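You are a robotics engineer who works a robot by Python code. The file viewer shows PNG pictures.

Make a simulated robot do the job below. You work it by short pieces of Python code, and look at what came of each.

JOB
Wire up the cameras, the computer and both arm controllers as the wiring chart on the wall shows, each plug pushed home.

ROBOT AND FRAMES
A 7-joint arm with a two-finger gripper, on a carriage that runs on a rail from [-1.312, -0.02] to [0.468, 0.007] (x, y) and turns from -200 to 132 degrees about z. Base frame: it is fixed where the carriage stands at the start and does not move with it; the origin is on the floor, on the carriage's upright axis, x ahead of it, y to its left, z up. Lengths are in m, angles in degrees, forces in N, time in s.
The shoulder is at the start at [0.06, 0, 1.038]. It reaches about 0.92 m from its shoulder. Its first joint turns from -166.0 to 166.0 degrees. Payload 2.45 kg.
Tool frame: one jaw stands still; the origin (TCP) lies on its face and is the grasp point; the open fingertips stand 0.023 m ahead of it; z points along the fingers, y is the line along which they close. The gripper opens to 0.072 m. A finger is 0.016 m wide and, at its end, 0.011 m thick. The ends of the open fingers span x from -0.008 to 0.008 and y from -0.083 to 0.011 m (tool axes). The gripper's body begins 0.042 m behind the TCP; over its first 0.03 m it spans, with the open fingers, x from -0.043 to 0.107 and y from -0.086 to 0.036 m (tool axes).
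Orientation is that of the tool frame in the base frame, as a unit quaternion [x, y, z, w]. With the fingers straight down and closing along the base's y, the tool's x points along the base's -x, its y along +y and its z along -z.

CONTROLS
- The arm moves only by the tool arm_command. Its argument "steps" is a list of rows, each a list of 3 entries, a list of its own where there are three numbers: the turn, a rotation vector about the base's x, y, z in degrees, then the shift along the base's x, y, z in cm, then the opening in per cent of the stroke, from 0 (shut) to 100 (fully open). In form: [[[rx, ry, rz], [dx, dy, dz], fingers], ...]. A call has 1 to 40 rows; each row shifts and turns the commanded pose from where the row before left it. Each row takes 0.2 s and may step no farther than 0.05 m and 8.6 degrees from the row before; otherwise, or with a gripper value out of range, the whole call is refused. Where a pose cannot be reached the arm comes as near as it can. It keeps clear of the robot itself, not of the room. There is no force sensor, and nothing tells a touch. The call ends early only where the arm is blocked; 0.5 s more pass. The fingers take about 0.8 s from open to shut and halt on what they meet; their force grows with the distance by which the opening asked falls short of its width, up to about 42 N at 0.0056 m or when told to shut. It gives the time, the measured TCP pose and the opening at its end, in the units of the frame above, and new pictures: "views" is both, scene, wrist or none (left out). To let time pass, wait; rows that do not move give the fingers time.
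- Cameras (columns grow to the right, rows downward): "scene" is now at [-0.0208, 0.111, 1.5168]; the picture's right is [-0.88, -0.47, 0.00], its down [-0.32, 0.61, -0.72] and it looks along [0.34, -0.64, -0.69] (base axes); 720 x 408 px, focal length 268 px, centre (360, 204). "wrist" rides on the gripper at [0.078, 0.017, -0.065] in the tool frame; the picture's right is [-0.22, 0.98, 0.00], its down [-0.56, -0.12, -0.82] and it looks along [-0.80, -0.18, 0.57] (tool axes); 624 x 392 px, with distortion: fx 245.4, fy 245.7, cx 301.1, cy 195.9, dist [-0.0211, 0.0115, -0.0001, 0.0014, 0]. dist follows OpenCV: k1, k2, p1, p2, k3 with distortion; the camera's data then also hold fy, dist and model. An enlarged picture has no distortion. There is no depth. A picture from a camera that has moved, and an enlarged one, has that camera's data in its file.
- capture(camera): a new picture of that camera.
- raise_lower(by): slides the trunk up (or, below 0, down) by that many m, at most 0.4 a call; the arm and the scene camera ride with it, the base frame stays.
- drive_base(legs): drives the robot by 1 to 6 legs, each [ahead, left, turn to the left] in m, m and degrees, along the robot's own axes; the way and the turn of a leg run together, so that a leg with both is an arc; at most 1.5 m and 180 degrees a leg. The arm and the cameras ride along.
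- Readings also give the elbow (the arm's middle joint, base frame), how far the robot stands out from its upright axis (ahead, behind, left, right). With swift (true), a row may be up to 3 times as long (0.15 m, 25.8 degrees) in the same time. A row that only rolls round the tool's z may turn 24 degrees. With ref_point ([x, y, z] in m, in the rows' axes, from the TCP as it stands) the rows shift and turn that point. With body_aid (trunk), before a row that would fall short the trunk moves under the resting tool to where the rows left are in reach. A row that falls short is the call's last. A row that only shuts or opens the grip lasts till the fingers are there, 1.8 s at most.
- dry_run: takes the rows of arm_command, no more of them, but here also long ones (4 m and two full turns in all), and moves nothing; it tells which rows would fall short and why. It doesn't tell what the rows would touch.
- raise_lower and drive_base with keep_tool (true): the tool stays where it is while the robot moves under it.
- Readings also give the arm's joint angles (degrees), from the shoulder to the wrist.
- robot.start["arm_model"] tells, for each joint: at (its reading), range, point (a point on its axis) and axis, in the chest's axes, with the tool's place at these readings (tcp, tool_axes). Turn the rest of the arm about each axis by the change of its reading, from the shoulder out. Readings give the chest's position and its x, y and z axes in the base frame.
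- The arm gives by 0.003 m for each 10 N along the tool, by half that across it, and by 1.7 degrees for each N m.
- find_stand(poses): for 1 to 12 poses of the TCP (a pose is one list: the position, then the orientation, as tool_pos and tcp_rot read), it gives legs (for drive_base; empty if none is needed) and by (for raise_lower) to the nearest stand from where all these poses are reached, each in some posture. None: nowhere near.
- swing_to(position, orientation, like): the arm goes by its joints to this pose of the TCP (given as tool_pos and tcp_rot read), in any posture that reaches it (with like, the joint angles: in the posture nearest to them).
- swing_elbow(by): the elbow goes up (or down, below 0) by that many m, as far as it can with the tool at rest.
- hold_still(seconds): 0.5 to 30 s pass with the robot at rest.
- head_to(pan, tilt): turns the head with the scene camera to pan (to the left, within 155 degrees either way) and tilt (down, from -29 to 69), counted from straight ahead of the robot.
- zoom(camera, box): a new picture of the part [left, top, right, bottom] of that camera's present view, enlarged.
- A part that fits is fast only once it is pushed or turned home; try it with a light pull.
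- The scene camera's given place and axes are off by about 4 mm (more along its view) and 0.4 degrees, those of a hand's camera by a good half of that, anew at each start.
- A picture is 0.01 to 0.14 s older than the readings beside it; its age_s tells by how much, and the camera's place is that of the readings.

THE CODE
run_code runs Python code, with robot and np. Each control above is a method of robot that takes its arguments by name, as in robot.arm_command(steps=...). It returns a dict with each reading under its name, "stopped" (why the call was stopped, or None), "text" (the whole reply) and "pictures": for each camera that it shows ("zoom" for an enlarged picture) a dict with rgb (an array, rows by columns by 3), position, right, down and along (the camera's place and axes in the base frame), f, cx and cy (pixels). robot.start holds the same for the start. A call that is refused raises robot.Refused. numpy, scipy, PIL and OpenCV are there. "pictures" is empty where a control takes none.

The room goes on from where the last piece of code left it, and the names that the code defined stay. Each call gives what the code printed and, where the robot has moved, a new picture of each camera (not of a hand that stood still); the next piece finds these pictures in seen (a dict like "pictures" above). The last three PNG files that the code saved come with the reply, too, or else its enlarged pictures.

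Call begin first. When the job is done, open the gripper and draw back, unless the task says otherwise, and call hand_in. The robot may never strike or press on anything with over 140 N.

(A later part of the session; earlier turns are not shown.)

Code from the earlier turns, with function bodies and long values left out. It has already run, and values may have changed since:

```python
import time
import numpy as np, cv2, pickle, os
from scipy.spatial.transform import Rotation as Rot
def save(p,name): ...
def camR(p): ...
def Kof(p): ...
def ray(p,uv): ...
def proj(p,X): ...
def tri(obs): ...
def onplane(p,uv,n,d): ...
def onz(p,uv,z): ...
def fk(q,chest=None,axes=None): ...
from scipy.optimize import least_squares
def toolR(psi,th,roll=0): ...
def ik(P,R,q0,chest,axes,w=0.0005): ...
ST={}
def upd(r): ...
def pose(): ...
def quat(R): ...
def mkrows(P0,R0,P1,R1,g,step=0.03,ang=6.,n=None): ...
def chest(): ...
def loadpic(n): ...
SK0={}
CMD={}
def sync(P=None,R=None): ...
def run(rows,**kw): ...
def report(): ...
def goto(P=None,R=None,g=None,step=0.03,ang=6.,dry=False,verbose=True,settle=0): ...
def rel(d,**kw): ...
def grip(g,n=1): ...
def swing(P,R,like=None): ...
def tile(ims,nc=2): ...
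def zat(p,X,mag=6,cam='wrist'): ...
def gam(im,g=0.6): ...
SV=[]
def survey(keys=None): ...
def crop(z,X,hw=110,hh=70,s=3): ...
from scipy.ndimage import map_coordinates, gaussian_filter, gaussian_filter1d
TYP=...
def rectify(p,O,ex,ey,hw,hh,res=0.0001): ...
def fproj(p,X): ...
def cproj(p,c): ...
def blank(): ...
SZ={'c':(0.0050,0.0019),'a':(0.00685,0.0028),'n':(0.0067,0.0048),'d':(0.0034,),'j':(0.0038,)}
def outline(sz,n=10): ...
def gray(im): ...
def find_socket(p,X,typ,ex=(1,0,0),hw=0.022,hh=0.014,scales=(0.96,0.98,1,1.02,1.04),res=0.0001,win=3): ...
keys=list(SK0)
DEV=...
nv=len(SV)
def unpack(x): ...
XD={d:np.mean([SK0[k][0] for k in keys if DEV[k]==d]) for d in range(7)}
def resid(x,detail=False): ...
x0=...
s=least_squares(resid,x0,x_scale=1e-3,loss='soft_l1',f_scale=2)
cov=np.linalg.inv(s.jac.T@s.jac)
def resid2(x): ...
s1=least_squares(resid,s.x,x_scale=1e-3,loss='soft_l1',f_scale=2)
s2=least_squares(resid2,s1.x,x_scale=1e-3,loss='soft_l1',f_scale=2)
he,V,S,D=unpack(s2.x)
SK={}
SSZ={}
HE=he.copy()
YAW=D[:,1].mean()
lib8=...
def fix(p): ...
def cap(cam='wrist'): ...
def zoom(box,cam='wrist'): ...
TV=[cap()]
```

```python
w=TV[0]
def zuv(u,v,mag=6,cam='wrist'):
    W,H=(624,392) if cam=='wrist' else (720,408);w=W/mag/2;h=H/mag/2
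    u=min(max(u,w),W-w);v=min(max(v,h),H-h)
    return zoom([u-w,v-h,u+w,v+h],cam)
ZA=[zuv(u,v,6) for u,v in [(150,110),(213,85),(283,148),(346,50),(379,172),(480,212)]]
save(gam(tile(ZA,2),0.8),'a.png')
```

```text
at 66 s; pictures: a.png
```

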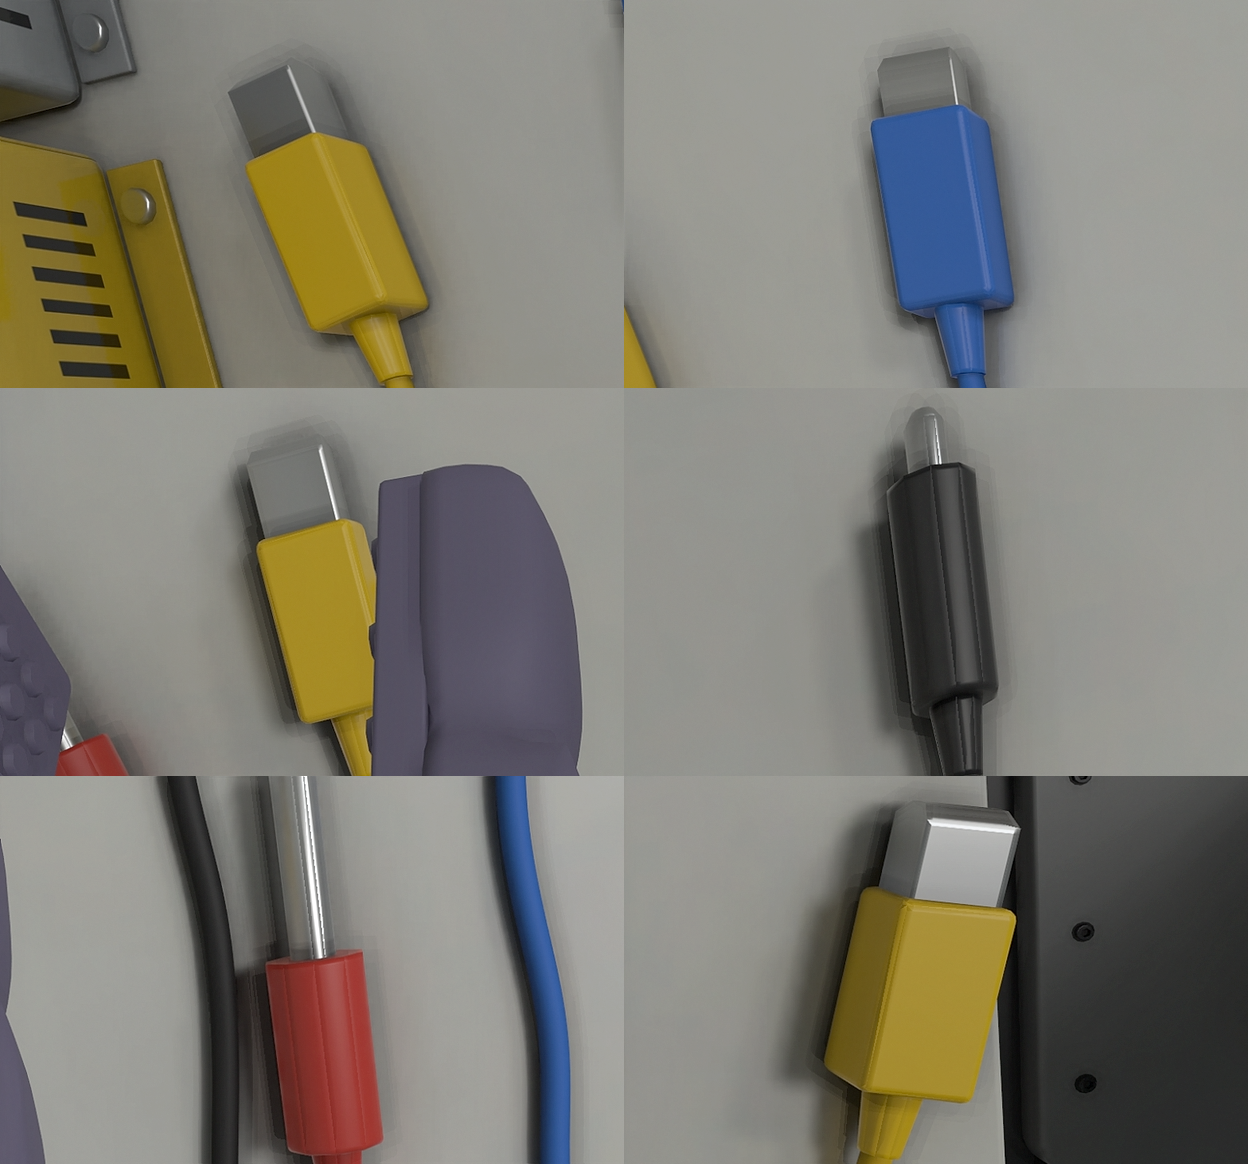

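```python
ZT=0.7955
def ortho(pics,x0=-0.13,x1=0.83,y0=-0.72,y1=-0.33,z=None,res=0.0007):
    z=ZT+0.003 if z is None else z
    xs=np.arange(x1,x0,-res);ys=np.arange(y0,y1,res)
    G=np.stack(list(np.meshgrid(xs,ys))+[np.full((len(ys),len(xs)),z)],-1).reshape(-1,3)
    out=np.zeros((len(G),3),np.uint8);best=np.full(len(G),-1e9)
    for p in pics:
        uv=fproj(p,G);H,W=p['rgb'].shape[:2];c=(G-p['position'])@camR(p)
        ok=(uv[:,0]>1)&(uv[:,0]<W-2)&(uv[:,1]>1)&(uv[:,1]<H-2)&(c[:,2]>0.02)&(np.abs(c[:,0]/c[:,2])<1.5)
        if 'dist' in p:
            u,v=uv.T;ok&=~((v>262)&(u<435))&~((v>122)&(u>283)&(u<348))&~((v>122)&(u>GM[0])&(u<GM[1]))
        sc=-np.linalg.norm(G-p['position'],axis=1);m=ok&(sc>best)
        col=cv2.remap(p['rgb'],uv[:,0].reshape(len(ys),-1).astype(np.float32),uv[:,1].reshape(len(ys),-1).astype(np.float32),cv2.INTER_CUBIC).reshape(-1,3)
        out[m]=col[m];best[m]=sc[m]
    im=gam(out.reshape(len(ys),len(xs),3),0.8).copy()
    for x in np.arange(np.ceil(x0*10)/10,x1,0.1):
        u=int((x1-x)/res);cv2.line(im,(u,0),(u,8),(255,255,255),1);cv2.putText(im,'%.1f'%x,(u+2,18),0,0.4,(255,255,255),1)
    for y in np.arange(np.ceil(y0*20)/20,y1,0.05):
        v=int((y-y0)/res);cv2.line(im,(0,v),(8,v),(255,255,255),1);cv2.putText(im,'%.2f'%y,(10,v+4),0,0.4,(255,255,255),1)
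    return im
GM=[140,250]
for x in (0.04,0.2,0.28,0.36,0.44,0.52,0.60,0.68,0.76,0.82):
    goto([x,-0.50,0.93],toolR(180,45 if x<0.5 else 30),settle=1);TV.append(cap())
save(ortho(TV),'a.png')
```

```text
at [ 0.0389 -0.5012  0.9295] err [-1.1 -1.2 -0.5] [ 0.3  -0.08  0.12] q [13.4, 40.3, -9.1, 111.8, -86.9, 43.2, -54.7] gap 0.0286
at [ 0.1991 -0.5034  0.9291] err [-0.9 -3.4 -0.9] [0.19 0.03 0.17] q [-1.4, 37.6, -2.4, 117.6, -81.7, 56.7, -49.5] gap 0.0286
at [ 0.2761 -0.4996  0.9274] err [-3.9  0.4 -2.6] [0.19 0.03 0.17] q [-8.9, 37.9, 0.8, 117.0, -77.4, 63.5, -48.5] gap 0.0286
at [ 0.3586 -0.5002  0.928 ] err [-1.4 -0.2 -2. ] [ 0.26 -0.08  0.02] q [-16.2, 39.5, 3.9, 113.0, -72.9, 71.1, -49.3] gap 0.0286
at [ 0.4403 -0.5009  0.9294] err [ 0.3 -0.9 -0.6] [ 0.26 -0.08  0.02] q [-22.7, 42.4, 7.5, 106.0, -70.4, 80.3, -50.8] gap 0.0286
at [ 0.52   -0.5005  0.9286] err [ 0.  -0.5 -1.4] [ 0.17 -0.34  0.19] q [-21.4, 42.2, 15.6, 101.0, -60.2, 74.7, -50.6] gap 0.0286
at [ 0.6003 -0.5011  0.9275] err [ 0.3 -1.1 -2.5] [ 0.2 -0.2  0.3] q [-28.8, 47.1, 16.0, 89.8, -59.7, 83.7, -52.6] gap 0.0286
at [ 0.678  -0.5004  0.9279] err [-2.  -0.4 -2.1] [ 0.2 -0.2  0.3] q [-36.3, 53.2, 15.2, 75.9, -60.4, 93.8, -56.6] gap 0.0286
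at [ 0.7582 -0.5007  0.9284] err [-1.8 -0.7 -1.6] [ 0.09 -0.2   0.33] q [-44.3, 61.9, 12.3, 55.4, -63.0, 108.1, -65.6] gap 0.0286
at [ 0.819  -0.5019  0.9276] err [-1.  -1.9 -2.4] [ 0.17 -0.2   0.19] q [-51.7, 76.0, 4.1, 23.1, -70.5, 132.3, -86.6] gap 0.0286
at 78 s; pictures: scene, wrist, a.png
```

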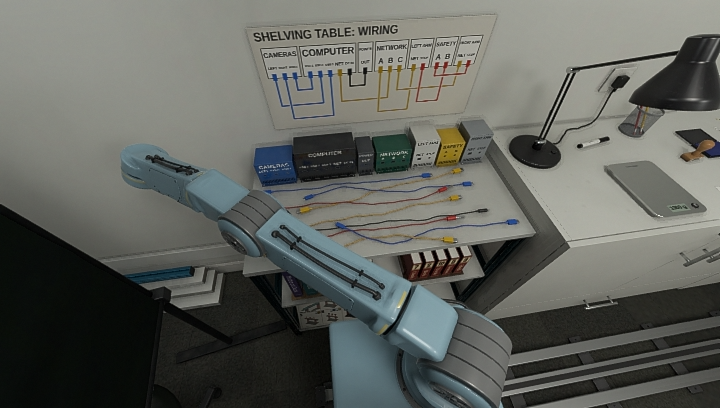

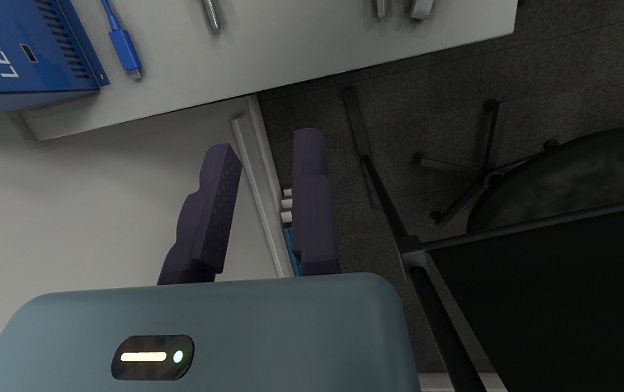

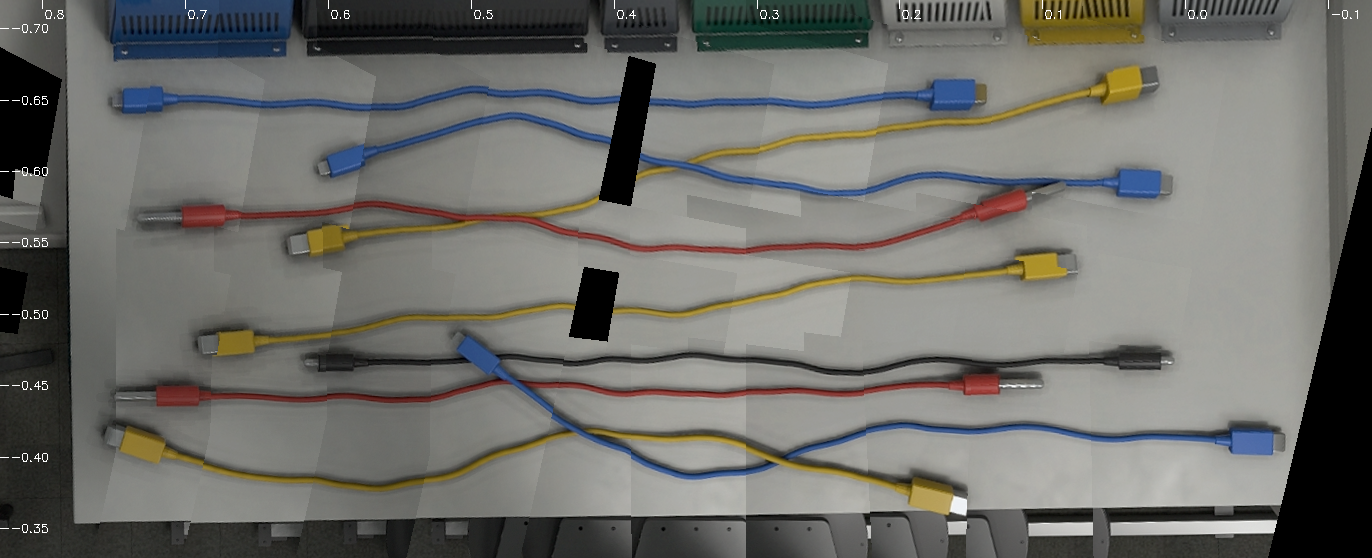

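```python
goto([0.60,-0.48,0.96],toolR(180,10))
goto([0.60,-0.48,0.97],toolR(90,0))
goto([0.60,-0.48,0.95],toolR(0,0))
goto([0.62,-0.50,0.87],toolR(0,45),g=60,settle=1)
PL0={'B1C':(0.746,-0.650,0),'B2C':(0.602,-0.604,15),'B3C':(0.506,-0.482,-40),'Y1L':(0.616,-0.550,5),'Y2L':(0.678,-0.479,5),'Y3L':(0.744,-0.414,-15),'R1L':(0.703,-0.569,0),'R2L':(0.720,-0.443,0),'KL':(0.609,-0.466,0),
'B1A':(0.148,-0.654,180),'B2A':(0.017,-0.591,180),'B3A':(-0.061,-0.411,180),'Y1R':(0.032,-0.662,190),'Y2R':(0.088,-0.536,183),'Y3R':(0.165,-0.371,168),'R1R':(0.112,-0.583,200),'R2R':(0.131,-0.450,183),'KR':(0.019,-0.468,180)}
def vis(w,X,m=25):
    u,v=proj(w,X);c=(np.array(X)-w['position'])@camR(w)
    if c[2]<0.03 or not(m<u<624-m and m*0.6<v<265):return False
    gap=ST['finger_gap'];u1=292-gap*2000
    if v>110 and (275<u<350 or (u1-75<u<u1+15)):return False
    return True
PV=[]
def psurvey(names):
    w=cap();rec={'w':w,'z':{},'cmdP':CMD['P'].copy(),'cmdR':CMD['R'].copy()}
    for k in names:
        x,y,a=PL0[k];X=np.array([x-0.008*np.cos(np.radians(a)),y-0.008*np.sin(np.radians(a)),0.803])
        d=np.linalg.norm(X-w['position'])
        if d<0.24 and vis(w,X): rec['z'][k]=zat(w,X,min(6,max(3,d/0.035)))
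    PV.append(rec);print(list(rec['z']));return rec
rec=psurvey(list(PL0));save(gam(tile(list(rec['z'].values()),2),0.8),'a.png')
```

```text
at [ 0.5996 -0.4826  0.9565] err [-0.4 -2.6 -3.5] [-0.07 -0.13  0.47] q [-16.7, 38.6, 26.8, 100.5, -47.5, 63.9, -48.8] gap 0.0286
at [ 0.5997 -0.4811  0.9671] err [-0.3 -1.1 -2.9] [-0.24  0.08  0.16] q [-23.4, 33.2, 12.4, 103.7, -23.7, 51.3, 27.2] gap 0.0286
at [ 0.5976 -0.4801  0.9465] err [-2.4 -0.1 -3.5] [0.11 0.34 0.23] q [-41.0, 35.2, -12.2, 104.5, -2.4, 48.4, 100.1] gap 0.0286
at [ 0.6194 -0.5016  0.8661] err [-0.6 -1.6 -3.9] [-0.15 -0.03  0.06] q [12.2, 58.3, 45.3, 112.2, 36.4, 12.0, 60.2] gap 0.0427
['B2C', 'Y1L', 'Y2L', 'R1L', 'R2L', 'KL']
at 89 s; pictures: scene, wrist, a.png
```

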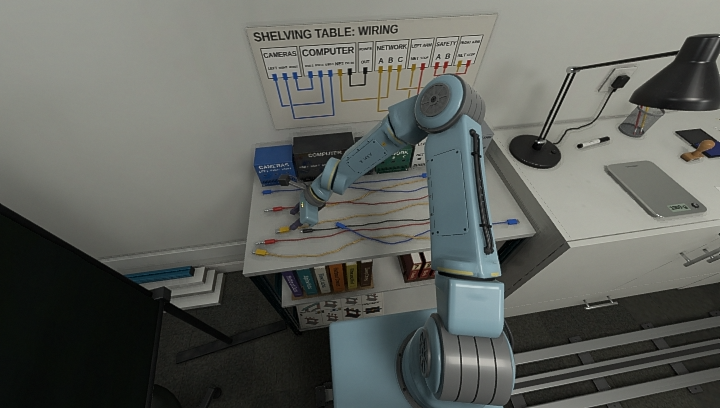

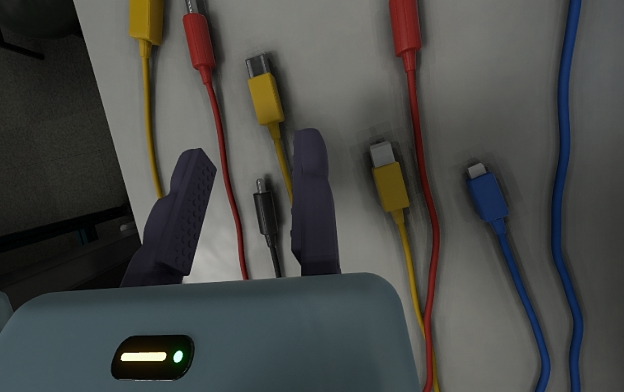

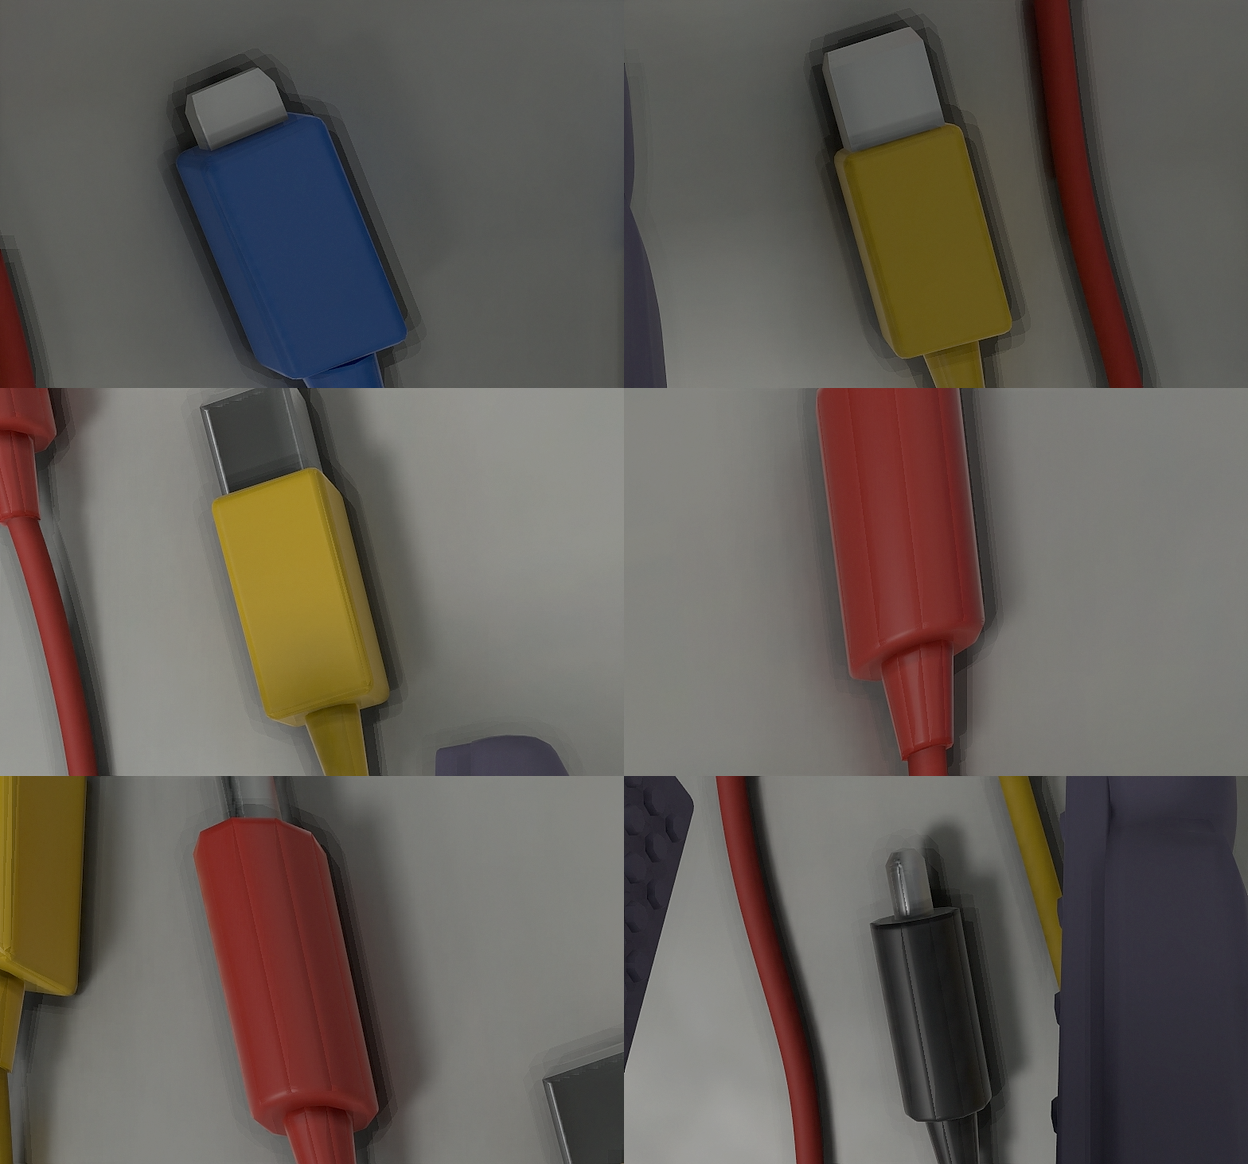

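```python
for x,y,z,psi,th in [(0.69,-0.50,0.87,0,45),(0.70,-0.58,0.88,0,45),(0.62,-0.575,0.87,0,45),(0.55,-0.55,0.87,0,35),(0.66,-0.53,0.87,-15,30),(0.66,-0.43,0.87,0,35),(0.56,-0.44,0.86,0,35),(0.72,-0.41,0.87,0,50)]:
    goto([x,y,z],toolR(psi,th),g=100,settle=1);psurvey(list(PL0))
blank()
```

```text
at [ 0.6887 -0.5     0.8664] err [-1.3  0.  -3.6] [-0.26  0.08  0.02] q [2.2, 59.0, 43.4, 106.4, 39.6, 10.5, 64.2] gap 0.072
['B1C', 'Y3L', 'R1L', 'R2L']
at [ 0.6984 -0.5821  0.8765] err [-1.6 -2.1 -3.5] [-0.09 -0.03  0.21] q [-5.7, 59.1, 31.1, 88.5, 31.9, 29.4, 66.8] gap 0.072
['B1C', 'Y2L']
at [ 0.6182 -0.5757  0.8663] err [-1.8 -0.7 -3.7] [-0.3   0.08  0.12] q [5.0, 58.2, 34.1, 96.7, 32.0, 28.6, 59.0] gap 0.072
['B2C', 'Y2L', 'R1L', 'R2L', 'KL']
at [ 0.5492 -0.5499  0.8661] err [-0.8  0.1 -3.9] [0.07 0.09 0.14] q [5.4, 50.5, 26.2, 105.2, 28.7, 28.7, 60.7] gap 0.072
['B2C', 'B3C', 'Y1L', 'KL']
at [ 0.6582 -0.5312  0.8666] err [-1.8 -1.2 -3.4] [-0.02  0.08  0.  ] q [-15.4, 48.0, 17.9, 104.6, 43.0, 14.8, 81.8] gap 0.072
['B2C', 'Y1L', 'Y2L', 'R1L', 'KL']
at [ 0.6593 -0.4308  0.8664] err [-0.7 -0.8 -3.6] [-0.07  0.09  0.22] q [-0.3, 50.7, 40.8, 120.0, 43.6, 2.0, 69.5] gap 0.072
['Y1L', 'Y2L', 'Y3L', 'R1L', 'R2L', 'KL']
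at [ 0.5603 -0.4409  0.8574] err [ 0.3 -0.9 -2.6] [-0.07 -0.17  0.22] q [14.7, 51.2, 42.3, 125.9, 37.8, 4.7, 62.2] gap 0.072
['B3C', 'Y1L', 'KL']
at [ 0.7211 -0.4113  0.8684] err [ 1.1 -1.3 -1.6] [-0.1   0.2  -0.05] q [7.9, 69.0, 61.1, 119.7, 40.3, -14.4, 71.6] gap 0.072
['Y2L', 'R1L', 'R2L']
at 100 s; pictures: scene, wrist, a.png
```

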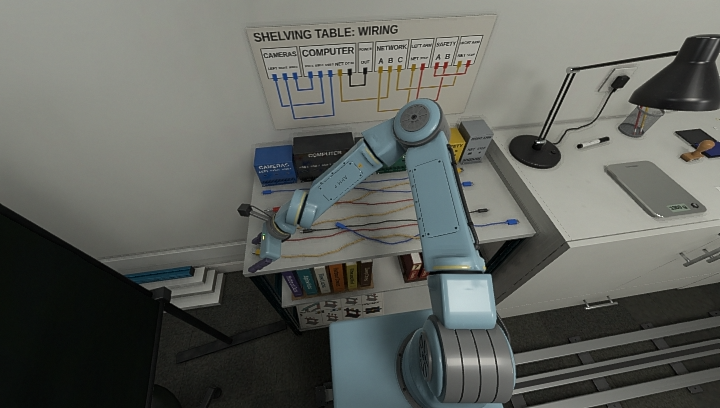

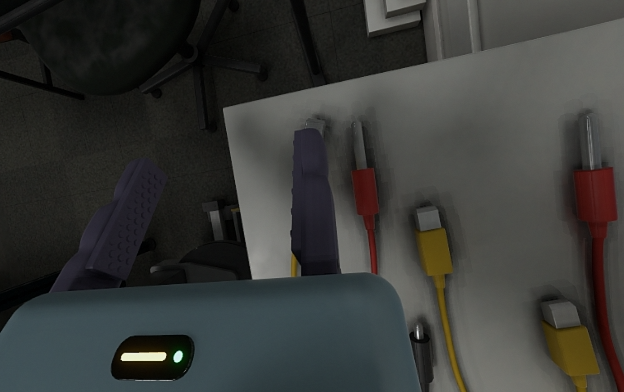

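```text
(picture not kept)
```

```python
lib9=r'''
PT={'B1C':'c','B2C':'c','B3C':'c','B1A':'a','B2A':'a','B3A':'a','Y1L':'n','Y2L':'n','Y3L':'n','Y1R':'n','Y2R':'n','Y3R':'n','R1L':'j','R2L':'j','R1R':'j','R2R':'j','KL':'d','KR':'d'}
if 'DIM' not in globals():
    DIM={'c':[0.025,0.014,0.010,0.001],'a':[0.027,0.017,0.010,0.001],'n':[0.026,0.015,0.013,0.001],'j':[0.028,0.013,0.013,0.0005],'d':[0.028,0.011,0.011,0.0005]}
    TIP={'c':[0.007,0.0083,0.0025],'a':[0.012,0.012,0.0045],'n':[0.014,0.0117,0.008],'j':[0.030,0.00635,0.00635],'d':[0.010,0.0055,0.0055]}
    NG={'j':10,'d':10}
_a=np.radians([0,22.5,45,67.5,90]);_S=np.unique(np.round([[np.cos(a)*np.cos(b),np.sin(a)*np.cos(b),np.sin(b)] for a in _a for b in _a],6),axis=0)
_G=np.array([[i,j,k] for i in(-1,1) for j in(-1,1) for k in(-1,1)])
def bodypts(t,dim=None):
    L,W,H,r=DIM[t] if dim is None else dim
    if t in 'jd':
        N=NG[t];a=(np.arange(N)+0.5)*2*np.pi/N;Rc=W/2/np.cos(np.pi/N);o=[]
        for b in np.radians([0,30,60,90]):
            rr=Rc-r+r*np.cos(b);dx=r-r*np.sin(b)
            o+=[np.c_[np.full(N,-dx),rr*np.sin(a),rr*np.cos(a)],np.c_[np.full(N,-L+dx),rr*np.sin(a),rr*np.cos(a)]]
        return np.concatenate(o)
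    h=np.array([L/2-r,W/2-r,H/2-r])
    return ((h+r*_S)[None]*_G[:,None]).reshape(-1,3)+[-L/2,0,0]
def tippts(t,c=0.001):
    l,w,h=TIP[t]
    if t in 'jd':
        a=np.linspace(0,2*np.pi,20,endpoint=False)
        return np.concatenate([np.c_[np.full(20,x),r*np.sin(a),r*np.cos(a)] for x,r in[(0,w/2),(l-c,w/2),(l,w/2-c)]])
    return np.array([[x,i*(w/2-e),j*(h/2-min(e,h/2-0.0003))] for x,e in[(0,0),(l-c,0),(l,c)] for i in(-1,1) for j in(-1,1)])
def bootpts(t,dim=None):
    L=(DIM[t] if dim is None else dim)[0];a=np.linspace(0,2*np.pi,12,endpoint=False)
    return np.concatenate([np.c_[np.full(12,x),r*np.sin(a),r*np.cos(a)] for x,r in[(-L,0.0045),(-L-0.013,0.0035)]])
def eR(e): return Rot.from_euler('ZYX',e).as_matrix()
def hull(p,X):
    uv=fproj(p,X);i=cv2.convexHull(uv.astype(np.float32),returnPoints=False)[:,0];h=uv[i]
    e=np.roll(h,-1,0)-h;l=np.linalg.norm(e,axis=1);k=l>1e-3
    n=np.c_[e[:,1],-e[:,0]][k]/l[k,None];h0=h[k]
    if ((h0-h.mean(0))*n).sum()<0:n=-n
    return h,n,(n*h0).sum(1)
def sdist(H,q): return (q@H[1].T-H[2]).max(1)
def plugness(im,t):
    f=im.astype(np.float32);R,G,B=f[...,0],f[...,1],f[...,2]
    return {'c':B-R,'a':B-R,'n':(R+G)/2-B,'j':R-(G+B)/2,'d':-(R+G+B)/3}[t]
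def hsamples(H,step=4):
    h=np.r_[H[0],H[0][:1]];s=np.r_[0,np.cumsum(np.linalg.norm(np.diff(h,axis=0),axis=1))];t=np.arange(0,s[-1],step)
    q=np.c_[np.interp(t,s,h[:,0]),np.interp(t,s,h[:,1])];n=H[1][(q@H[1].T-H[2]).argmax(1)];return q,n
def edges(p,t,P,R,win,dim=None,occ=None):
    if '_pn' not in p or p['_pn'][0]!=t: p['_pn']=(t,gaussian_filter(plugness(p['rgb'],t),0.8))
    g=p['_pn'][1];Hh,Ww=g.shape
    H=hull(p,bodypts(t,dim)@R.T+P);q,n=hsamples(H)
    ok=sdist(hull(p,bootpts(t,dim)@R.T+P),q)>2
    # the tip hides the outline only where it stands in front of it
    if (p['position']-P)@R[:,0]>0 or t=='d': ok&=sdist(hull(p,tippts(t)@R.T+P),q)>3
    ok&=(q[:,0]>3)&(q[:,0]<Ww-4)&(q[:,1]>3)&(q[:,1]<Hh-4)
    if occ is not None: ok&=~occ(p,q)
    q=q[ok];n=n[ok];s=np.arange(-win,win+0.01,0.5)
    L=q[:,None]+s[None,:,None]*n[:,None]
    v=map_coordinates(g,[L[...,1],L[...,0]],order=1,mode='nearest');d=-np.gradient(v,axis=1)*2
    k=d.argmax(1);i=np.arange(len(q));good=(k>0)&(k<len(s)-1)&(d[i,k]>(1.5 if t=='d' else 2.5));k=np.clip(k,1,len(s)-2)
    off=s[k]+0.25*(d[i,k-1]-d[i,k+1])/(d[i,k-1]-2*d[i,k]+d[i,k+1]-1e-9)
    return (q+np.clip(off,-win,win)[:,None]*n)[good]
def draw(p,t,P,R,dim=None,pts=None,g=0.7):
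    im=gam(p,g).copy()
    for X,c in[(bodypts(t,dim),(0,255,0)),(tippts(t),(255,0,255))]:
        cv2.polylines(im,[np.round(hull(p,X@R.T+P)[0]*8).astype(np.int32)],True,c,1,cv2.LINE_AA,3)
    if pts is not None:
        for q in pts: cv2.circle(im,(int(round(q[0]*8)),int(round(q[1]*8))),8,(255,255,255),-1,cv2.LINE_AA,3)
    return im
def coarse(p,t,x,y,yaw,z=None,rng=0.012,yr=20):
    # top-view template search on the colour map
    L,W,H,r=DIM[t];z=ZT+H*0.6 if z is None else z;res=0.0004;best=None
    pn=plugness(p['rgb'],t)
    if t=='d': pn=np.clip(pn-np.median(pn),0,None)
    else: pn=np.clip(pn/np.maximum(p['rgb'].astype(np.float32).max(2),20)-0.15,0,0.3)
    pp=dict(p);pp['rgb']=pn.astype(np.float32)
    nl=int(L/res);nw=int(W/res);m=8
    T=-np.ones((nw+2*m,nl+2*m),np.float32);T[m:-m,m:-m]=1;T[m+nw//2-8:m+nw//2+8,:m]=0.3
    for a in np.radians(yaw+np.arange(-yr,yr+1,2.5)):
        ex=np.array([np.cos(a),np.sin(a),0]);ey=np.array([-np.sin(a),np.cos(a),0]);O=np.array([x,y,z])-ex*L/2
        hw=L/2+m*res+rng;hh=W/2+m*res+rng
        im=rectify(pp,O,ex,ey,hw,hh,res);sc=cv2.matchTemplate(im,T,cv2.TM_CCORR);j,i=np.unravel_index(sc.argmax(),sc.shape)
        if best is None or sc[j,i]>best[0]:
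            best=(sc[j,i],O+ex*((i+m+nl)*res-hw)+ey*((j+m+nw/2)*res-hh),a)
    P=best[1];return np.array([P[0],P[1],ZT+H/2,best[2],0,0])
def fit1(pics,t,x0,sig=(0.02,0.02,0.0006,0.5,0.03,0.03),wins=(12,6,3,2),occ=None):
    x=np.array(x0,float);sig=np.array(sig,float)
    if t in 'jd': sig[5]=max(sig[5],0.5)
    B=bodypts(t)
    for win in wins:
        E=[edges(p,t,x[:3],eR(x[3:]),win,occ=occ) for p in pics]
        def res(x): return np.concatenate([sdist(hull(p,B@eR(x[3:]).T+x[:3]),e)/1.0 for p,e in zip(pics,E)]+[(x-x0)/sig])
        s=least_squares(res,x,x_scale=[1e-3]*3+[0.03]*3,loss='soft_l1',f_scale=0.7,diff_step=None,max_nfev=30);x=s.x
    return x,float(np.median(np.abs(s.fun[:-6]))),E
'''
open('lib9.py','w').write(lib9); exec(lib9)
t0=time.time();ims=[];FITS={}
for i,rec in enumerate(PV):
    for k,z in rec['z'].items():
        t=PT[k];x0=coarse(z,t,*PL0[k]);x,e,E=fit1([z],t,x0,sig=(0.02,0.02,0.002,0.5,0.02,0.02))
        FITS[i,k]=x;print(i,k,x[:3],np.degrees(x[3:]).round(1),round(e,2),len(E[0]))
        ims.append(cv2.resize(draw(z,t,x[:3],eR(x[3:])),None,fx=0.45,fy=0.45,interpolation=cv2.INTER_AREA))
print(time.time()-t0);save(tile(ims,5),'a.png')
```

```text
0 B2C [ 0.6028 -0.5955  0.808 ] [17.6 -0.3 -1. ] 0.09 68
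0 Y1L [ 0.617  -0.5443  0.8132] [ 9.   0.5 -5.4] 0.07 111
0 Y2L [ 0.6829 -0.4766  0.8008] [-0.1 -0.   0.4] 0.47 47
0 R1L [ 0.7053 -0.563   0.807 ] [ 2.5 -0.1 -0.7] 0.21 111
0 R2L [ 0.7226 -0.4421  0.8091] [  0.8  -0.3 -18.6] 0.07 76
0 KL [ 0.608  -0.4639  0.7937] [ 0.1  0.  -1.5] 0.09 88
1 B1C [ 0.7462 -0.648   0.8016] [0.4 0.2 0. ] 0.28 77
1 Y3L [ 0.7457 -0.4086  0.8004] [-18.2   0.1   5.2] 0.11 141
1 R1L [ 0.7041 -0.5624  0.8086] [  2.7  -0.8 -17.3] 0.09 152
1 R2L [ 0.7206 -0.4438  0.8125] [ 0.4 -1.1 -9.2] 0.11 135
2 B1C [ 0.75   -0.6468  0.7851] [ 0.2  0.4 -1.2] 0.08 124
2 Y2L [ 0.679  -0.4706  0.8009] [ 8.6 -0.1  0.3] 0.35 21
3 B2C [ 0.6005 -0.5979  0.7922] [17.5 -0.2  0.3] 0.07 93
3 Y2L [ 0.6836 -0.4707  0.799 ] [5.4 0.2 0.3] 0.08 134
3 R1L [ 0.7037 -0.563   0.8127] [ 2.2 -1.4  9.6] 0.1 157
3 R2L [ 0.72   -0.4459  0.8132] [-0.2 -1.2 -9.6] 0.08 177
3 KL [ 0.6102 -0.4605  0.7981] [  3.1   3.4 -13.7] 0.76 99
4 B2C [ 0.6046 -0.5992  0.7924] [17.1  1.3 -5.8] 0.1 129
4 B3C [ 0.5003 -0.4705  0.7964] [-37.    5.2   6.4] 0.19 94
4 Y1L [ 0.6161 -0.5445  0.8087] [9.2 0.8 2.2] 0.1 144
4 KL [ 0.6108 -0.4664  0.8102] [-0.3 -0.5  5.5] 0.09 134
5 B2C [ 0.5952 -0.601   0.7933] [17.4  0.5 -2.1] 0.14 106
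5 Y1L [ 0.6169 -0.545   0.8083] [9.6 2.1 3. ] 0.18 107
5 Y2L [ 0.6805 -0.4784  0.8083] [5.3 0.2 0.1] 0.1 82
5 R1L [ 0.705  -0.5622  0.8092] [ 2.5 -1.   2. ] 0.11 160
5 KL [ 0.6133 -0.467   0.802 ] [-6.2  1.1 16. ] 0.75 39
6 Y1L [ 0.6137 -0.5537  0.802 ] [ 9.4  0.  -0. ] 0.15 30
6 Y2L [ 0.68   -0.4784  0.8056] [ 5.   0.2 -1.3] 0.07 107
6 Y3L [ 0.7452 -0.4108  0.804 ] [-15.8   5.7  17.2] 0.14 71
6 R1L [ 0.7047 -0.5637  0.8072] [ 3.2 -1.3  1.5] 0.11 217
6 R2L [ 0.7213 -0.4427  0.8099] [ 0.7 -1.7 -5.1] 0.08 165
6 KL [ 0.5957 -0.4707  0.7967] [-9.  -0.3  0.6] 0.63 38
7 B3C [ 0.5056 -0.4779  0.8048] [-37.1   2.  -22.8] 0.14 101
7 Y1L [ 0.6167 -0.5397  0.8129] [ 10.3   1.6 -18.5] 0.62 65
7 KL [ 0.604  -0.4701  0.801 ] [-12.3   0.2  13.3] 0.81 29
8 Y2L [ 0.6805 -0.4754  0.8138] [13.   0.1 -1.1] 0.44 24
8 R1L [ 0.7033 -0.5684  0.8023] [2.1 0.2 7.4] 0.1 95
8 R2L [ 0.7209 -0.4422  0.8119] [ 0.7  0.1 -3.7] 0.08 128
17.792648315429688
at 100 s; pictures: a.png
```

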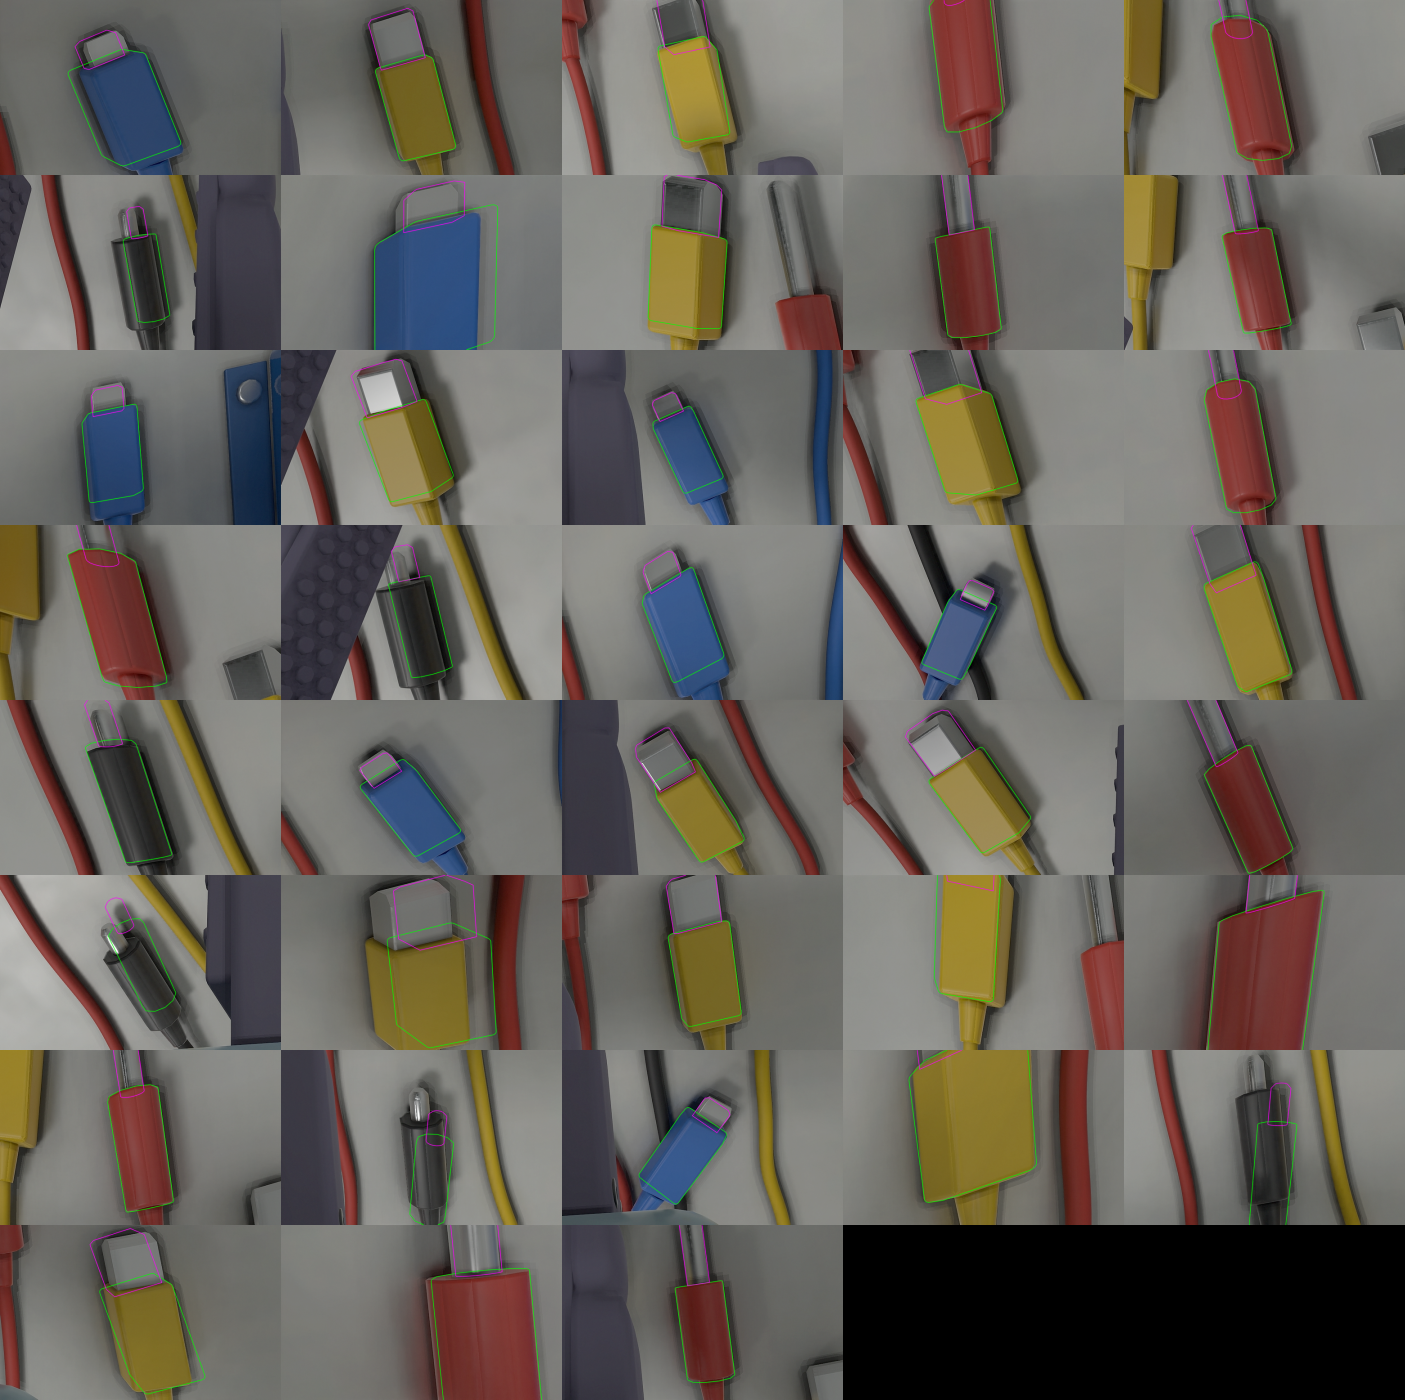

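```python
lib10=r'''
def plugness(im,t):
    f=im.astype(np.float32);R,G,B=f[...,0],f[...,1],f[...,2]
    if t=='d': return -40*np.log((R+G+B)/3+5)
    return {'c':B-R,'a':B-R,'n':(R+G)/2-B,'j':R-(G+B)/2}[t]
def moved(p,v):
    q=dict(p);R=Rot.from_rotvec(v[3:]).as_matrix()@camR(p);q['position']=p['position']+v[:3];q['right'],q['down'],q['along']=R.T;return q
def joint(PVs,X0,types,wins,Vs=None,skip=(),fixdim=False):
    names=list(X0);nv=len(PVs);npl=len(names)
    x=np.r_[np.array([X0[k] for k in names]).ravel(),np.array([DIM[t] for t in types]).ravel(),np.zeros(6*nv) if Vs is None else Vs.ravel()]
    d0=np.array([DIM[t] for t in types])
    def un(x): return x[:6*npl].reshape(npl,6),x[6*npl:6*npl+4*len(types)].reshape(-1,4),x[-6*nv:].reshape(nv,6)
    obs=[(i,k) for i,rec in enumerate(PVs) for k in rec['z'] if k in X0 and (i,k) not in skip]
    def one(x,i,k,e):
        X,Dm,V=un(x);j=names.index(k);t=PT[k]
        return sdist(hull(moved(PVs[i]['z'][k],V[i]),bodypts(t,Dm[types.index(t)])@eR(X[j,3:]).T+X[j,:3]),e)
    def pri(x):
        X,Dm,V=un(x);return np.r_[(V[:,:3]/0.0005).ravel(),(V[:,3:]/0.0014).ravel(),((Dm-d0)/(1e-6 if fixdim else 0.003)).ravel(),X[:,4]/0.1,X[:,5]/0.3]
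    for win in wins:
        X,Dm,V=un(x);E=[]
        for i,k in obs:
            j=names.index(k);t=PT[k];z=PVs[i]['z'][k]
            if '_pn' not in z or z['_pn'][0]!=t: z['_pn']=(t,gaussian_filter(plugness(z['rgb'],t),0.8))
            E.append(edges(moved(z,V[i]),t,X[j,:3],eR(X[j,3:]),win,Dm[types.index(t)]))
        for it in range(3):
            J=[];r=[];Wt=[]
            for (i,k),e in zip(obs,E):
                if len(e)==0: continue
                j=names.index(k);ti=types.index(PT[k]);r0=one(x,i,k,e);Jm=np.zeros((len(e),len(x)))
                for c in list(range(6*j,6*j+6))+list(range(6*npl+4*ti,6*npl+4*ti+4))+list(range(len(x)-6*nv+6*i,len(x)-6*nv+6*i+6)):
                    y=x.copy();y[c]+=2e-6;Jm[:,c]=(one(y,i,k,e)-r0)/2e-6
                w=1/np.sqrt(1+(r0/(0.25*win))**2)/2.0
                J.append(Jm*w[:,None]);r.append(r0*w)
            p0=pri(x);Jp=np.stack([(pri(x+np.eye(len(x))[c]*1e-6)-p0)/1e-6 for c in range(len(x))],1)
            A=np.vstack(J+[Jp]);b=np.concatenate(r+[p0]);x=x-np.linalg.lstsq(A,b,rcond=None)[0]
            Dm=un(x)[1];Dm[:,3]=np.clip(Dm[:,3],0.0002,0.002)
    X,Dm,V=un(x)
    err={(i,k):(round(float(np.median(np.abs(one(x,i,k,e)))),2) if len(e) else None,len(e)) for (i,k),e in zip(obs,E)}
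    return dict(zip(names,X)),dict(zip(types,Dm)),V,err
'''
open('lib10.py','w').write(lib10); exec(lib10)
for rec in PV:
    for z in rec['z'].values(): z.pop('_pn',None)
DIM['c']=[0.028,0.0125,0.010,0.001];DIM['n']=[0.028,0.015,0.013,0.001];DIM['j']=[0.028,0.0135,0.0135,0.0005]
r_=np.radians
X0={'B1C':[0.7475,-0.6465,0.8025,0,0,0],'B2C':[0.603,-0.597,0.8025,r_(17.4),0,0],'B3C':[0.5055,-0.4775,0.806,r_(-37),0,0],'Y1L':[0.6165,-0.545,0.805,r_(9.3),0,0],'Y2L':[0.681,-0.477,0.805,r_(5.2),0,0],'Y3L':[0.7455,-0.410,0.805,r_(-17),0,0],'R1L':[0.7045,-0.564,0.805,r_(2.6),0,0],'R2L':[0.721,-0.4425,0.805,r_(0.6),0,0]}
t0=time.time()
XF,DF,VF,err=joint(PV,X0,['c','n','j'],[30,20,10,5,3])
print(time.time()-t0)
for k,x in XF.items():print(k,x[:3],np.degrees(x[3:]).round(1))
print({t:(d*1000).round(2) for t,d in DF.items()});print(np.c_[VF[:,:3]*1000,np.degrees(VF[:,3:])].round(2));print(err);blank()
```

```text
10.460204601287842
B1C [ 0.7449 -0.6423  0.8068] [ 0.3 -0.2  0.5]
B2C [ 0.6031 -0.5968  0.8064] [17.4 -0.1 -0.1]
B3C [ 0.5073 -0.4788  0.8092] [-37.5   2.8   2.5]
Y1L [ 0.6173 -0.5445  0.8085] [ 9.1 -0.1 -0. ]
Y2L [ 0.6804 -0.4777  0.8087] [ 5.1 -0.2  0.1]
Y3L [ 0.7438 -0.4145  0.8091] [-18.5  -0.3   0.5]
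R1L [ 0.7045 -0.5619  0.8095] [ 2.5 -0.2  8.9]
R2L [ 0.7214 -0.4425  0.8097] [ 0.8 -0.3 -7.8]
{'c': array([27.75, 12.87,  7.83,  1.49]), 'n': array([27.76, 14.9 , 11.82,  1.52]), 'j': array([27.57, 13.18, 13.5 ,  0.2 ])}
[[ 0.36  0.52 -0.38 -0.01  0.03  0.01]
 [ 0.5   0.14 -0.29  0.01 -0.02 -0.02]
 [-0.52 -0.66  0.62 -0.04  0.04 -0.04]
 [-0.2   0.44 -0.76  0.06 -0.03  0.01]
 [ 0.6  -0.18  0.06 -0.03 -0.05  0.05]
 [-0.24  0.34 -0.26  0.01 -0.01 -0.03]
 [ 0.17  0.12  0.35  0.03  0.    0.07]
 [-0.9  -0.58  0.9  -0.06  0.06 -0.06]
 [ 0.33 -0.11 -0.19  0.   -0.04  0.03]]
{(0, 'B2C'): (0.12, 143), (0, 'Y1L'): (0.08, 121), (0, 'Y2L'): (0.18, 160), (0, 'R1L'): (0.11, 144), (0, 'R2L'): (0.23, 190), (1, 'B1C'): (0.19, 193), (1, 'Y3L'): (0.1, 174), (1, 'R1L'): (0.12, 153), (1, 'R2L'): (0.09, 144), (2, 'B1C'): (0.1, 156), (2, 'Y2L'): (0.07, 125), (3, 'B2C'): (0.07, 112), (3, 'Y2L'): (0.13, 180), (3, 'R1L'): (0.1, 170), (3, 'R2L'): (0.22, 190), (4, 'B2C'): (0.11, 164), (4, 'B3C'): (0.19, 108), (4, 'Y1L'): (0.07, 173), (5, 'B2C'): (0.15, 127), (5, 'Y1L'): (0.11, 114), (5, 'Y2L'): (0.09, 151), (5, 'R1L'): (0.18, 161), (6, 'Y1L'): (0.09, 145), (6, 'Y2L'): (0.09, 126), (6, 'Y3L'): (0.05, 155), (6, 'R1L'): (0.14, 204), (6, 'R2L'): (0.26, 166), (7, 'B3C'): (0.09, 115), (7, 'Y1L'): (0.08, 187), (8, 'Y2L'): (0.07, 135), (8, 'R1L'): (0.19, 162), (8, 'R2L'): (0.09, 125)}
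at 100 s; pictures: a.png
```

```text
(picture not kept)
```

```python
DIM['c']=list(DF['c']);DIM['n']=list(DF['n'])
for N in (8,9,12,14,16):
    NG['j']=N;DIM['j']=[0.0277,0.0132,0.0132,0.0008]
    X1=dict(XF);X1['R1L']=np.r_[XF['R1L'][:5],0.01];X1['R2L']=np.r_[XF['R2L'][:5],0.01]
    X2,D2,V2,err=joint(PV,X1,['c','n','j'],[5,3,2],Vs=VF)
    print(N,(D2['j']*1000).round(2),[(X2[k][2].round(4),np.degrees(X2[k][5]).round(1)) for k in('R1L','R2L')],np.mean([v[0] for k,v in err.items() if k[1][0]=='R']))
save(tile([gam(PV[3]['z']['R2L'],0.6),gam(PV[5]['z']['KL'],0.5),gam(PV[6]['z']['KL'],0.5),gam(PV[4]['z']['KL'],0.5)]),'a.png')
```

```text
8 [27.59 12.83 13.2   0.2 ] [(np.float64(0.8095), np.float64(-4.4)), (np.float64(0.8098), np.float64(6.6))] 0.38909090909090904
9 [27.65 13.06 13.2   0.22] [(np.float64(0.8096), np.float64(-4.8)), (np.float64(0.8098), np.float64(1.9))] 0.34181818181818185
12 [27.61 13.31 13.2   0.26] [(np.float64(0.8096), np.float64(-6.2)), (np.float64(0.8097), np.float64(11.6))] 0.3736363636363636
14 [27.57 13.32 13.2   0.2 ] [(np.float64(0.8096), np.float64(3.9)), (np.float64(0.8097), np.float64(3.5))] 0.3563636363636364
16 [27.62 13.42 13.2   0.32] [(np.float64(0.8097), np.float64(2.2)), (np.float64(0.8097), np.float64(-2.0))] 0.31272727272727274
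at 100 s; pictures: a.png
```

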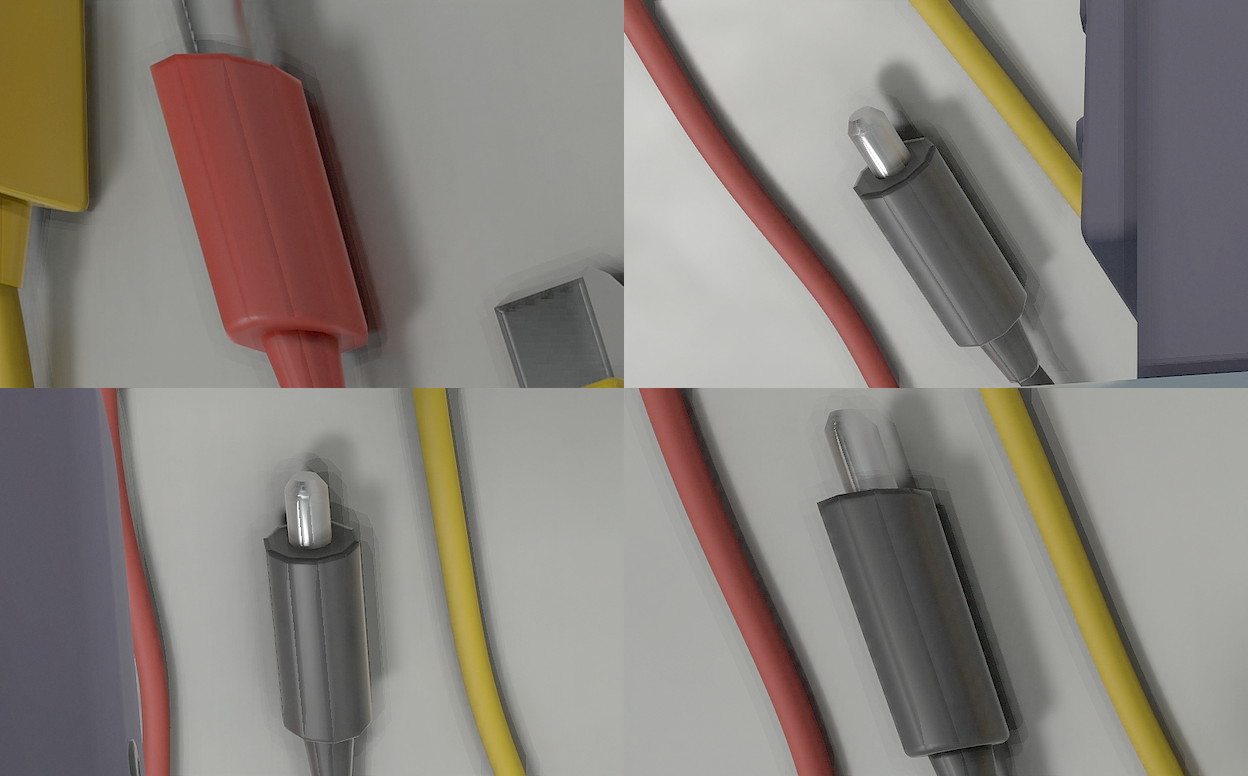

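```python
lib11=r'''
def bodypts(t,dim=None):
    L,W,H,r=DIM[t] if dim is None else dim
    if t in 'jd':
        N=10;a=(np.arange(N)+0.5)*2*np.pi/N;Rc=W/2
        o=[np.c_[np.zeros(N),Rc*np.sin(a),Rc*np.cos(a)]]
        for b in np.radians([0,45,90]):
            rr=Rc-r+r*np.cos(b);dx=r-r*np.sin(b)
            o+=[np.c_[np.full(N,-L+dx),rr*np.sin(a),rr*np.cos(a)]]
        return np.concatenate(o)
    h=np.array([L/2-r,W/2-r,H/2-r])
    return ((h+r*_S)[None]*_G[:,None]).reshape(-1,3)+[-L/2,0,0]
'''
open('lib11.py','w').write(lib11); exec(lib11)
DIM['j']=[0.0277,0.0139,0.0139,0.001];DIM['d']=[0.0277,0.0115,0.0115,0.001]
X1=dict(XF);X1['KL']=np.array([0.6108,-0.4655,0.8085,0,0,0.1])
skip=[(3,'KL'),(7,'KL')]
X2,D2,V2,err=joint(PV,X1,['c','n','j','d'],[10,6,4,3,2],Vs=VF,skip=skip)
for k,x in X2.items():print(k,x[:3],np.degrees(x[3:]).round(1))
print({t:(d*1000).round(2) for t,d in D2.items()});print({k:v for k,v in err.items() if k[1][0] in 'KR'})
for t in D2:DIM[t]=list(D2[t])
ims=[]
for i,k in [(4,'KL'),(6,'KL'),(2,'B1C'),(0,'Y1L'),(1,'Y3L'),(4,'B3C')]:
    z=moved(PV[i]['z'][k],V2[i]);ims.append(draw(z,PT[k],X2[k][:3],eR(X2[k][3:])))
save(tile(ims),'a.png')
```

```text
B1C [ 0.7449 -0.6423  0.8068] [ 0.3 -0.2  0.5]
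B2C [ 0.6031 -0.5969  0.8064] [17.4 -0.1  0.1]
B3C [ 0.5074 -0.4788  0.8093] [-37.6   2.9   2.4]
Y1L [ 0.6173 -0.5445  0.8084] [ 9.1 -0.  -0.1]
Y2L [ 0.6804 -0.4777  0.8086] [ 5.1 -0.2  0.1]
Y3L [ 0.7438 -0.4145  0.809 ] [-18.5  -0.3   0.5]
R1L [ 0.7045 -0.5619  0.8095] [ 2.5 -0.2  8.9]
R2L [ 0.7213 -0.4425  0.8097] [ 0.8 -0.3 -7.9]
KL [ 0.6101 -0.4656  0.8089] [-0.  -0.2 15.3]
{'c': array([27.75, 12.87,  7.82,  1.49]), 'n': array([27.76, 14.9 , 11.83,  1.52]), 'j': array([27.8 , 13.87, 13.9 ,  0.89]), 'd': array([27.38, 12.02, 11.5 ,  0.66])}
{(0, 'R1L'): (0.12, 144), (0, 'R2L'): (0.2, 190), (0, 'KL'): (0.27, 105), (1, 'R1L'): (0.15, 154), (1, 'R2L'): (0.1, 144), (3, 'R1L'): (0.09, 169), (3, 'R2L'): (0.2, 190), (4, 'KL'): (0.08, 141), (5, 'R1L'): (0.15, 162), (5, 'KL'): (0.3, 109), (6, 'R1L'): (0.13, 216), (6, 'R2L'): (0.22, 166), (6, 'KL'): (0.13, 113), (8, 'R1L'): (0.19, 166), (8, 'R2L'): (0.07, 124)}
at 100 s; pictures: a.png
```

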